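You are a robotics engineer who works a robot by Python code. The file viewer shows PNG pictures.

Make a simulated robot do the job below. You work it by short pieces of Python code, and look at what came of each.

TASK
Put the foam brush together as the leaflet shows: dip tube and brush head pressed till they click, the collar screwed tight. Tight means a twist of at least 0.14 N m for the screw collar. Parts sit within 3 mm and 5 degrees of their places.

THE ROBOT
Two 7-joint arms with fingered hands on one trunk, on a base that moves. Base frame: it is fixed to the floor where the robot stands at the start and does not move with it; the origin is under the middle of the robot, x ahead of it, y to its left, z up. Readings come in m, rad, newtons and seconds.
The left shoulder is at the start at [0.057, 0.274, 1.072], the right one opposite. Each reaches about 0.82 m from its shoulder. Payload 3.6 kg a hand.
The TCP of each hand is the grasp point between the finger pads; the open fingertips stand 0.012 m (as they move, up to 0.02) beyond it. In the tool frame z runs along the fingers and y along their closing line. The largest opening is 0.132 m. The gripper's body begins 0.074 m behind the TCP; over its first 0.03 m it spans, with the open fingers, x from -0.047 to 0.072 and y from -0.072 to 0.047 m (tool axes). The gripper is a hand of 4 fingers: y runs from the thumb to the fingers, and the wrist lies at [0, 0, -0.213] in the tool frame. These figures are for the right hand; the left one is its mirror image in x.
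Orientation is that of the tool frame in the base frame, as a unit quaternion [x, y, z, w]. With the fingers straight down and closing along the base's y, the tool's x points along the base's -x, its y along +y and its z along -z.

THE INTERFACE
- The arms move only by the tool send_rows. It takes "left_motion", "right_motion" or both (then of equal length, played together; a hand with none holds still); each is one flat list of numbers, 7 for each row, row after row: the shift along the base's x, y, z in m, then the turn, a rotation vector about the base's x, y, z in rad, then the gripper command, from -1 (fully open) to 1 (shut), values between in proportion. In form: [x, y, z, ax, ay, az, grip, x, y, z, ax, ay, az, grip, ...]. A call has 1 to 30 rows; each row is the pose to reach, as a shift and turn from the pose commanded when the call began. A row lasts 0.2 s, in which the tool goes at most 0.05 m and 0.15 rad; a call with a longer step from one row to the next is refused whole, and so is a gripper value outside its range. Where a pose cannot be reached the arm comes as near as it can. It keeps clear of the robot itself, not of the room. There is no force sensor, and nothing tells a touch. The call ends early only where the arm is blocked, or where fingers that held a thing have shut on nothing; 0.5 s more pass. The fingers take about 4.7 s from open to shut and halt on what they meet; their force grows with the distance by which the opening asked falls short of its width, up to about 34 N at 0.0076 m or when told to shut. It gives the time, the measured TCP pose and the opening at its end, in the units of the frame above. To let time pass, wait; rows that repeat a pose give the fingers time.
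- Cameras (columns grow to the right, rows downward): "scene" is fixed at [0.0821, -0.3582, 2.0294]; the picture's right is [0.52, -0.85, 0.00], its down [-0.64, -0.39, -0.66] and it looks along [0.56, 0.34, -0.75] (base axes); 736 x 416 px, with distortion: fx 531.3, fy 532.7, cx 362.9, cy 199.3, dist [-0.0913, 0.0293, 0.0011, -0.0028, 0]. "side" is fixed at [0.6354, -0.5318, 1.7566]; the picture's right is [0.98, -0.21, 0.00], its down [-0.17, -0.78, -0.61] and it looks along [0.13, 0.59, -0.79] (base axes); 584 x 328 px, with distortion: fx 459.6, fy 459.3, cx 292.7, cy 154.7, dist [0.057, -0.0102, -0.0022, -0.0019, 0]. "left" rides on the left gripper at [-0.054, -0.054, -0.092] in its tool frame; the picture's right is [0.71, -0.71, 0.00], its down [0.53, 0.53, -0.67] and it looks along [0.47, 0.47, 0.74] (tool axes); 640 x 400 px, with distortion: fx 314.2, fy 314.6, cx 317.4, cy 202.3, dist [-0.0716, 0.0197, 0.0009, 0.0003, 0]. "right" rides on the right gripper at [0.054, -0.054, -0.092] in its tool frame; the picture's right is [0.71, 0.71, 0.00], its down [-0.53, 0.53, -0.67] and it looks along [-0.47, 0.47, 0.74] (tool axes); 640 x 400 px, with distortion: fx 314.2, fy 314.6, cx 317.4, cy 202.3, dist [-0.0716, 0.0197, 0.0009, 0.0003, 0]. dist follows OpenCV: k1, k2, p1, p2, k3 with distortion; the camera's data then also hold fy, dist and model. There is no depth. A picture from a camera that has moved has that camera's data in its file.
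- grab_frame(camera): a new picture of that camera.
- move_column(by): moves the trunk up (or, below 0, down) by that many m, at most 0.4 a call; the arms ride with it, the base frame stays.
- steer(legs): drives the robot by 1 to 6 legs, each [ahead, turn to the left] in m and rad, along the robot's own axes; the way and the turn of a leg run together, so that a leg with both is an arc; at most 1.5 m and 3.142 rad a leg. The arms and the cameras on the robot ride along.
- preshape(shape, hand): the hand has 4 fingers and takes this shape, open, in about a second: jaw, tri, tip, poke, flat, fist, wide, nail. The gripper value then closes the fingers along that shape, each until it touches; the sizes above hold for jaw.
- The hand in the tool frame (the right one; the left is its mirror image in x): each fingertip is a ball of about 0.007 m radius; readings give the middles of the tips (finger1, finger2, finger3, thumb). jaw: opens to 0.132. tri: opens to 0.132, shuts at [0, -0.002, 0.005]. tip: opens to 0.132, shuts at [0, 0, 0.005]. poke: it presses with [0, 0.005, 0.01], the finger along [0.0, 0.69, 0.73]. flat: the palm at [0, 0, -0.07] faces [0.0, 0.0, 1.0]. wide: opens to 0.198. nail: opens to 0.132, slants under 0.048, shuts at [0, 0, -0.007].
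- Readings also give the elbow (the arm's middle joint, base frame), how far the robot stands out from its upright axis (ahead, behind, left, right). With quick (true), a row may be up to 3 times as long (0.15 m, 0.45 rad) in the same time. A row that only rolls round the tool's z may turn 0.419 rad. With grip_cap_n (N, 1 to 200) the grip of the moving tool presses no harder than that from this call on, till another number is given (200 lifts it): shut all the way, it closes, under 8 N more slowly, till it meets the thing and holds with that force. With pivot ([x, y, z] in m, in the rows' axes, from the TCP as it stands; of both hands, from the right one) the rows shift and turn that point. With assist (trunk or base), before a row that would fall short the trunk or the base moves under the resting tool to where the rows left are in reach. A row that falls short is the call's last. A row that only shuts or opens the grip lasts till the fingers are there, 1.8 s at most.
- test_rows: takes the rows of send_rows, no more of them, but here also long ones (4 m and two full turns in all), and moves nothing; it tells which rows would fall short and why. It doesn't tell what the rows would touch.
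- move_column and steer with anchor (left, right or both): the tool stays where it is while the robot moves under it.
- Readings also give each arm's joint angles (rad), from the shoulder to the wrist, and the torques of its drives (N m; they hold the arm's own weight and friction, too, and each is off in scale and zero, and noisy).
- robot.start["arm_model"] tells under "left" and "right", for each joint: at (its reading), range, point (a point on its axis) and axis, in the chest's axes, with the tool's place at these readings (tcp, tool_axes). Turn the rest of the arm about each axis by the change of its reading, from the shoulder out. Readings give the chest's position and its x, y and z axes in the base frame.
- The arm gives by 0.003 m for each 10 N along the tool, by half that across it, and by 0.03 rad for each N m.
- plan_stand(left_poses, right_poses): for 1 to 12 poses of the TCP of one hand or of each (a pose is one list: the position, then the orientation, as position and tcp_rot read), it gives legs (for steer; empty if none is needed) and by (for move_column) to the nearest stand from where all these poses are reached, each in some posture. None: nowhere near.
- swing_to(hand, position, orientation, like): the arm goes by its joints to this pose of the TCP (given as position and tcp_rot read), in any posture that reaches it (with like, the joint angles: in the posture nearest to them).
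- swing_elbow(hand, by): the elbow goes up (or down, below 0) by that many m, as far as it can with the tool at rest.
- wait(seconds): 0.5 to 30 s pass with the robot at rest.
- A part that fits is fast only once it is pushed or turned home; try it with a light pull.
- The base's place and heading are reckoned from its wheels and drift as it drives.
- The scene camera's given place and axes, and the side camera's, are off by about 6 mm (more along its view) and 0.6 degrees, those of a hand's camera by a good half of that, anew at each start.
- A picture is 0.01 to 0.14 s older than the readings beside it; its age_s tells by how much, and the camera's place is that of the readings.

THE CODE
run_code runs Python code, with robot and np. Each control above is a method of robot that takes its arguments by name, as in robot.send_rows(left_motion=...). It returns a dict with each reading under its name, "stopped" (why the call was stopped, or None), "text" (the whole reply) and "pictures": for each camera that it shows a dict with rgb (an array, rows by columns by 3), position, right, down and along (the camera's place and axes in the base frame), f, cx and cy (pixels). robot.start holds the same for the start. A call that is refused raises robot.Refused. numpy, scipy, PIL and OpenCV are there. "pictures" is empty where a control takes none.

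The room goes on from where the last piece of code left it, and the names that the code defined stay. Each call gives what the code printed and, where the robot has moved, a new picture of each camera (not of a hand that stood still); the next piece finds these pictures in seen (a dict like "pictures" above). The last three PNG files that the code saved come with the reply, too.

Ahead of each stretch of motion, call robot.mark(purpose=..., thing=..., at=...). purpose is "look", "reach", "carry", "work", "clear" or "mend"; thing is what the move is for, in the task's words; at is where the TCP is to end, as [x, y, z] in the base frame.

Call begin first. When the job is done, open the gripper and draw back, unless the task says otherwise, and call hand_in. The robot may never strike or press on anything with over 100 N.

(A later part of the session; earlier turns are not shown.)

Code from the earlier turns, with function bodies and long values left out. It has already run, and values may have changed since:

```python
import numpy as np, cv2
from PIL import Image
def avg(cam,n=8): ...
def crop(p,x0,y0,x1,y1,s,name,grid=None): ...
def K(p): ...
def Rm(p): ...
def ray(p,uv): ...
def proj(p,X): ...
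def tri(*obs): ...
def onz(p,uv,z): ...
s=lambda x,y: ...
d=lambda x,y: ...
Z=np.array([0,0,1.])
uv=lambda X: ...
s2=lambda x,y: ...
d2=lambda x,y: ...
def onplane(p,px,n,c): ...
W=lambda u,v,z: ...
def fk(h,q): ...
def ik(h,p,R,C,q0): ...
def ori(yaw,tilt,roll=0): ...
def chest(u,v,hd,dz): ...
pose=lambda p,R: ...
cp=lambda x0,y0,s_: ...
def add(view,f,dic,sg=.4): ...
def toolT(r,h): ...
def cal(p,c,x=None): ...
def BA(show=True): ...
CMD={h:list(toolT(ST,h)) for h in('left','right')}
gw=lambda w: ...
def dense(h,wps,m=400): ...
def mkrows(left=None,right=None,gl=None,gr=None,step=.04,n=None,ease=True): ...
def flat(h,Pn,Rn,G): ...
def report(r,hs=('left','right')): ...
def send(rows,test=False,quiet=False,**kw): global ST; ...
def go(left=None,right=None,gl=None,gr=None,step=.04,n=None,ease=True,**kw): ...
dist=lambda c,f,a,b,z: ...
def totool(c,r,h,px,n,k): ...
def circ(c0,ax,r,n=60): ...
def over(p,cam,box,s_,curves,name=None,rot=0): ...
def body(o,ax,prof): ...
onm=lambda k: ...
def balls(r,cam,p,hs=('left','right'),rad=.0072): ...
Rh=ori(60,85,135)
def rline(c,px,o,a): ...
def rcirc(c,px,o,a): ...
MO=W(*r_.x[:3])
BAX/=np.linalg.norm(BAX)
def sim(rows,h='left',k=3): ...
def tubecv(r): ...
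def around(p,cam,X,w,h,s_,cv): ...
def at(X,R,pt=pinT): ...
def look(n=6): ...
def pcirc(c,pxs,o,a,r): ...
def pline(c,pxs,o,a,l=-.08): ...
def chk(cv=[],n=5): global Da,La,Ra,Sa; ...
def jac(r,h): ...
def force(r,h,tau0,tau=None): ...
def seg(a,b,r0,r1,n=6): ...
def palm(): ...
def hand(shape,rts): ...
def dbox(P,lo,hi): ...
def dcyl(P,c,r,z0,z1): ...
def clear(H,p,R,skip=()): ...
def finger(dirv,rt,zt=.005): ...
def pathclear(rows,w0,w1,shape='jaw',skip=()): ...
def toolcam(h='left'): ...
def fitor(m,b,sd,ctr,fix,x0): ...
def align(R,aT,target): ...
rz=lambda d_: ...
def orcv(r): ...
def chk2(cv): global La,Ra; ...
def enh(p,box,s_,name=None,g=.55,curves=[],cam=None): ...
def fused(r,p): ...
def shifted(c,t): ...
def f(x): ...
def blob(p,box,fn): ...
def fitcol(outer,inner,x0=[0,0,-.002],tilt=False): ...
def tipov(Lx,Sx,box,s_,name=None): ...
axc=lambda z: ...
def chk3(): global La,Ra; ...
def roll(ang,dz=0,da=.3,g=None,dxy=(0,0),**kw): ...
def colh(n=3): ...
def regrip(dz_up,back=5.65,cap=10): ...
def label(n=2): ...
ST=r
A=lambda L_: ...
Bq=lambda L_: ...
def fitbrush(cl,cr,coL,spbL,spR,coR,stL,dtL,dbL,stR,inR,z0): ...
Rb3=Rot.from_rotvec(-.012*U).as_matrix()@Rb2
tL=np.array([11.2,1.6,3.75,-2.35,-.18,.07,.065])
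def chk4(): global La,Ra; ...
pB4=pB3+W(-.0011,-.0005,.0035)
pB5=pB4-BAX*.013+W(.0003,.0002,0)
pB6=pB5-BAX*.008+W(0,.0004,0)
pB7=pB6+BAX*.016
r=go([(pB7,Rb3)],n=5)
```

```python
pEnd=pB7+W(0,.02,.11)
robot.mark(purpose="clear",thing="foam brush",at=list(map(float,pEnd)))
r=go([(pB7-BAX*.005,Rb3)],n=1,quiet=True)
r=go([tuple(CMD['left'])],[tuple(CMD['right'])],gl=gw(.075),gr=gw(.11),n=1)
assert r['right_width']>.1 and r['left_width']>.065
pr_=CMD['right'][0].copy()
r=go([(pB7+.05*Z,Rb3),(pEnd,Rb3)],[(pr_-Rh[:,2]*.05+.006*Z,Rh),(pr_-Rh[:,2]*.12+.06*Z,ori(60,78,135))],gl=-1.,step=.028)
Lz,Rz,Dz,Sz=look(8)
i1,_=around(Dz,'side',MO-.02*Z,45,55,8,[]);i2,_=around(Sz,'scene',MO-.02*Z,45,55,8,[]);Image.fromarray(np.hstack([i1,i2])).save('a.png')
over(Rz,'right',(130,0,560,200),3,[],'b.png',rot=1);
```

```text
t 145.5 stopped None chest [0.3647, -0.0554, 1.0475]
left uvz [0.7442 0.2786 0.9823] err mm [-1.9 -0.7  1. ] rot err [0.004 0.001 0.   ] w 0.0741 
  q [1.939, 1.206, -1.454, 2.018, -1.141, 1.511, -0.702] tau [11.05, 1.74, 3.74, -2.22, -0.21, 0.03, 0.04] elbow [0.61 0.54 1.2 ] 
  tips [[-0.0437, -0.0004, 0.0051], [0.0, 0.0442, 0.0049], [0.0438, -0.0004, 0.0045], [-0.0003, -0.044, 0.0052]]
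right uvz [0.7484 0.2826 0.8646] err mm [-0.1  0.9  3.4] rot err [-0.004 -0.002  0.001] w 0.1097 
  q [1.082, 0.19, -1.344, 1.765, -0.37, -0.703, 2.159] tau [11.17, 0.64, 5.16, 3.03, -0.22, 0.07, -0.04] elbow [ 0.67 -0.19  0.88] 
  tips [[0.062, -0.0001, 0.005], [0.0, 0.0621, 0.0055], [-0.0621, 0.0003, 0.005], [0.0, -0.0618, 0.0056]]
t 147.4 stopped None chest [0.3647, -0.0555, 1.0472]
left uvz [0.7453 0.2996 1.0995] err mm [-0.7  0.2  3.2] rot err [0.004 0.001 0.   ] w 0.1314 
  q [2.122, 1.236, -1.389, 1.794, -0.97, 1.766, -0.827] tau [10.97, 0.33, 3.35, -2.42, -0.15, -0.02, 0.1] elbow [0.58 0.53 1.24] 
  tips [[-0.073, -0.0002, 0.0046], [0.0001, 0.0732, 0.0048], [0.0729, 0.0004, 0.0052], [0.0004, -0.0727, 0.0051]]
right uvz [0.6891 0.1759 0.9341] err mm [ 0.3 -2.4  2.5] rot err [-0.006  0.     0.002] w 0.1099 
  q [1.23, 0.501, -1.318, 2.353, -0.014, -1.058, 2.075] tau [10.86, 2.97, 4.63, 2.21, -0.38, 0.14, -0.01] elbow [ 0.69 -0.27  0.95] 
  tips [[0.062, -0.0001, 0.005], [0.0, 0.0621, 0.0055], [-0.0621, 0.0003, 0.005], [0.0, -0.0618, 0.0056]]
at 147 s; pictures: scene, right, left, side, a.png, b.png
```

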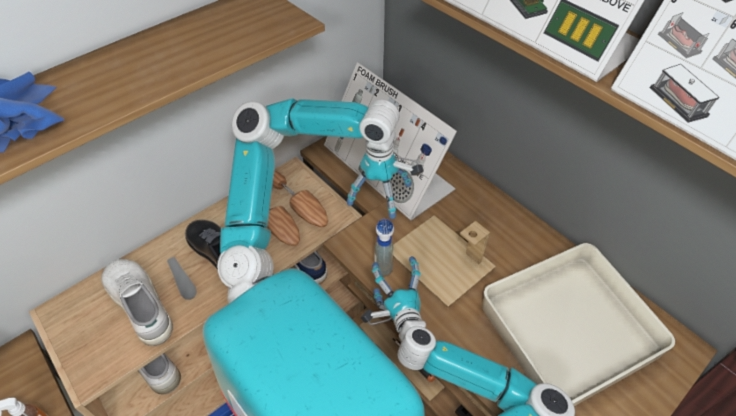

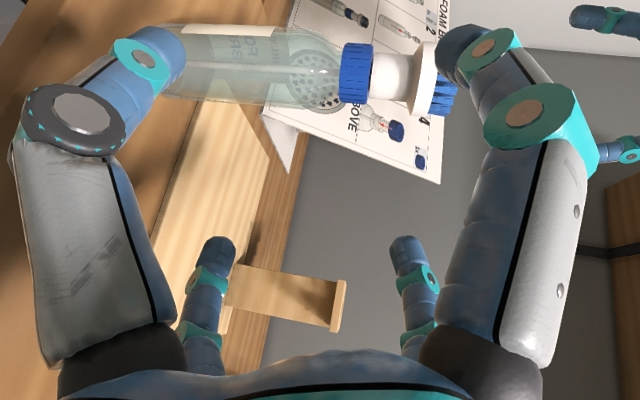

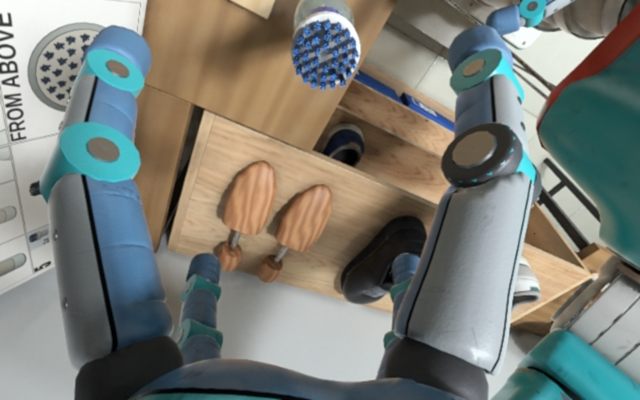

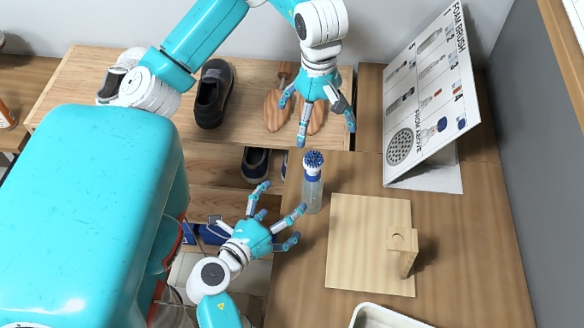

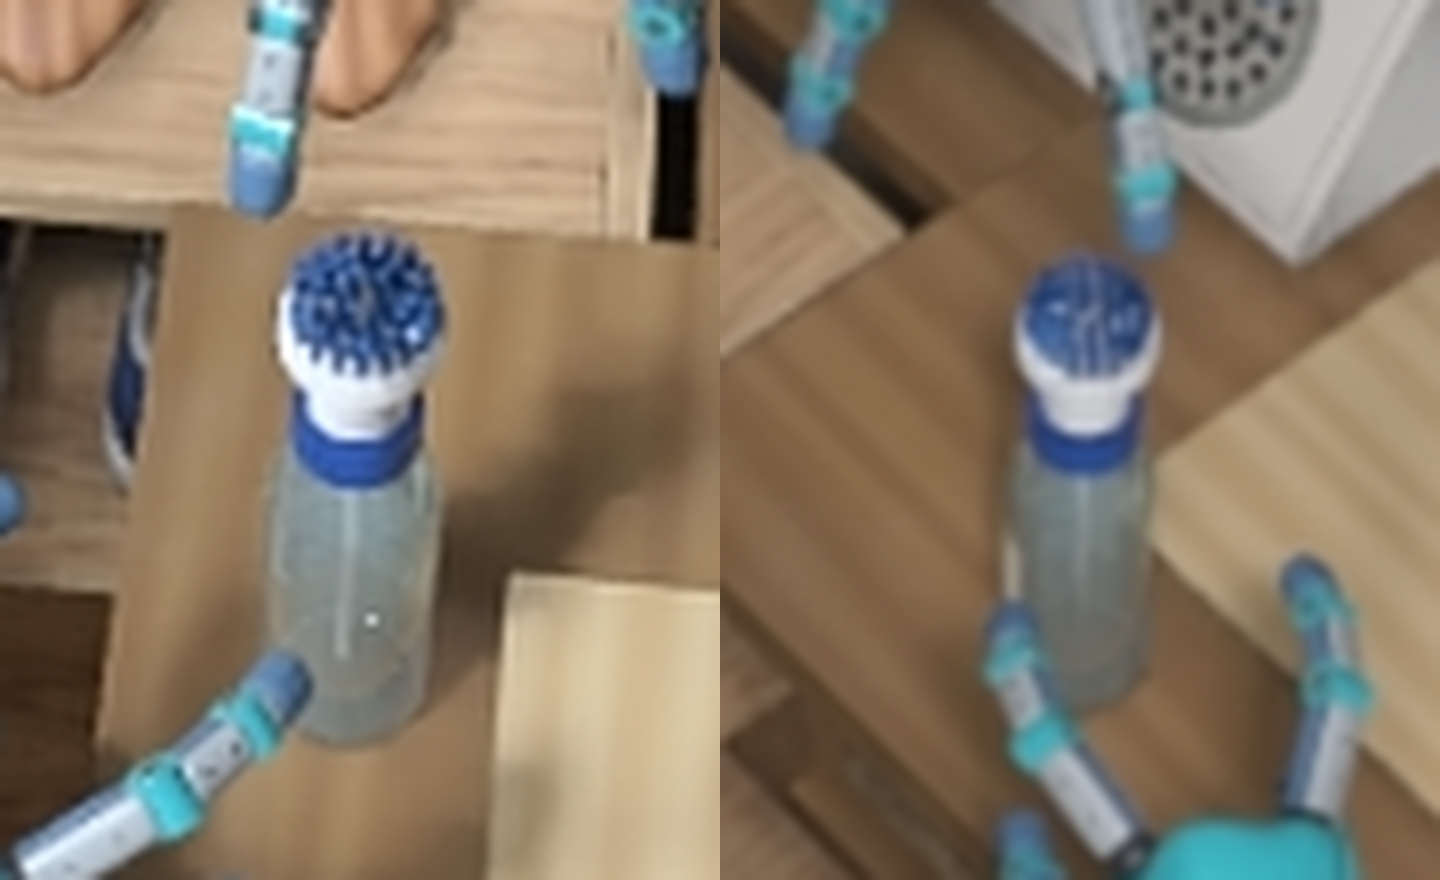

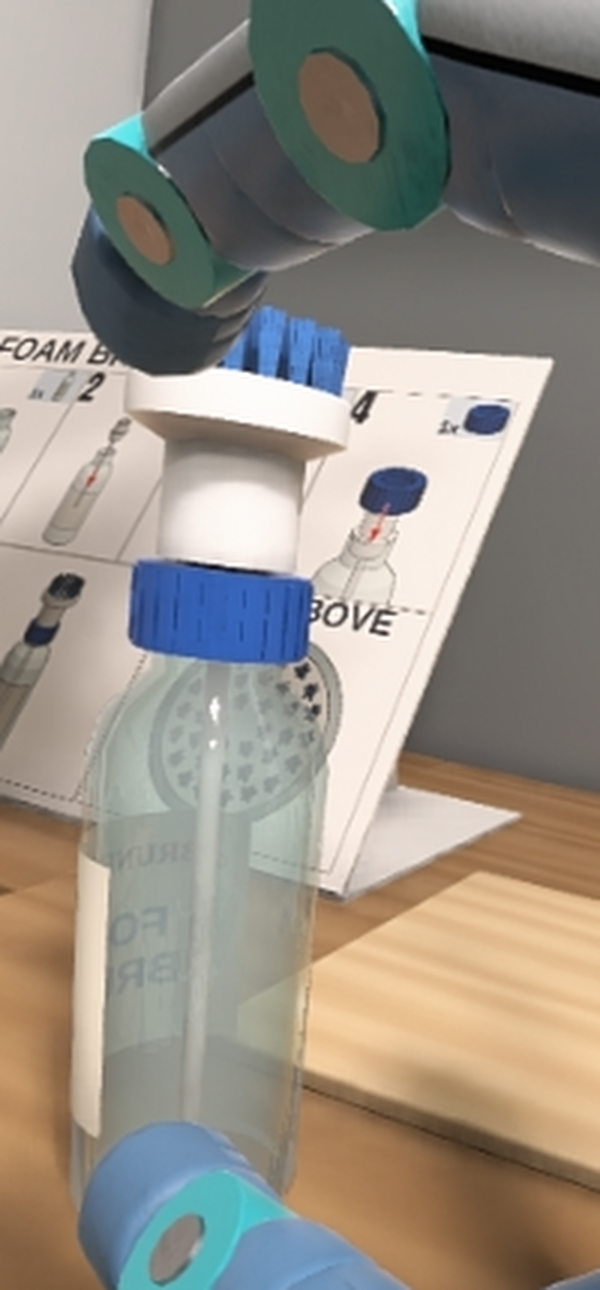

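Request:
hand_in()

```text
Handed in.
```

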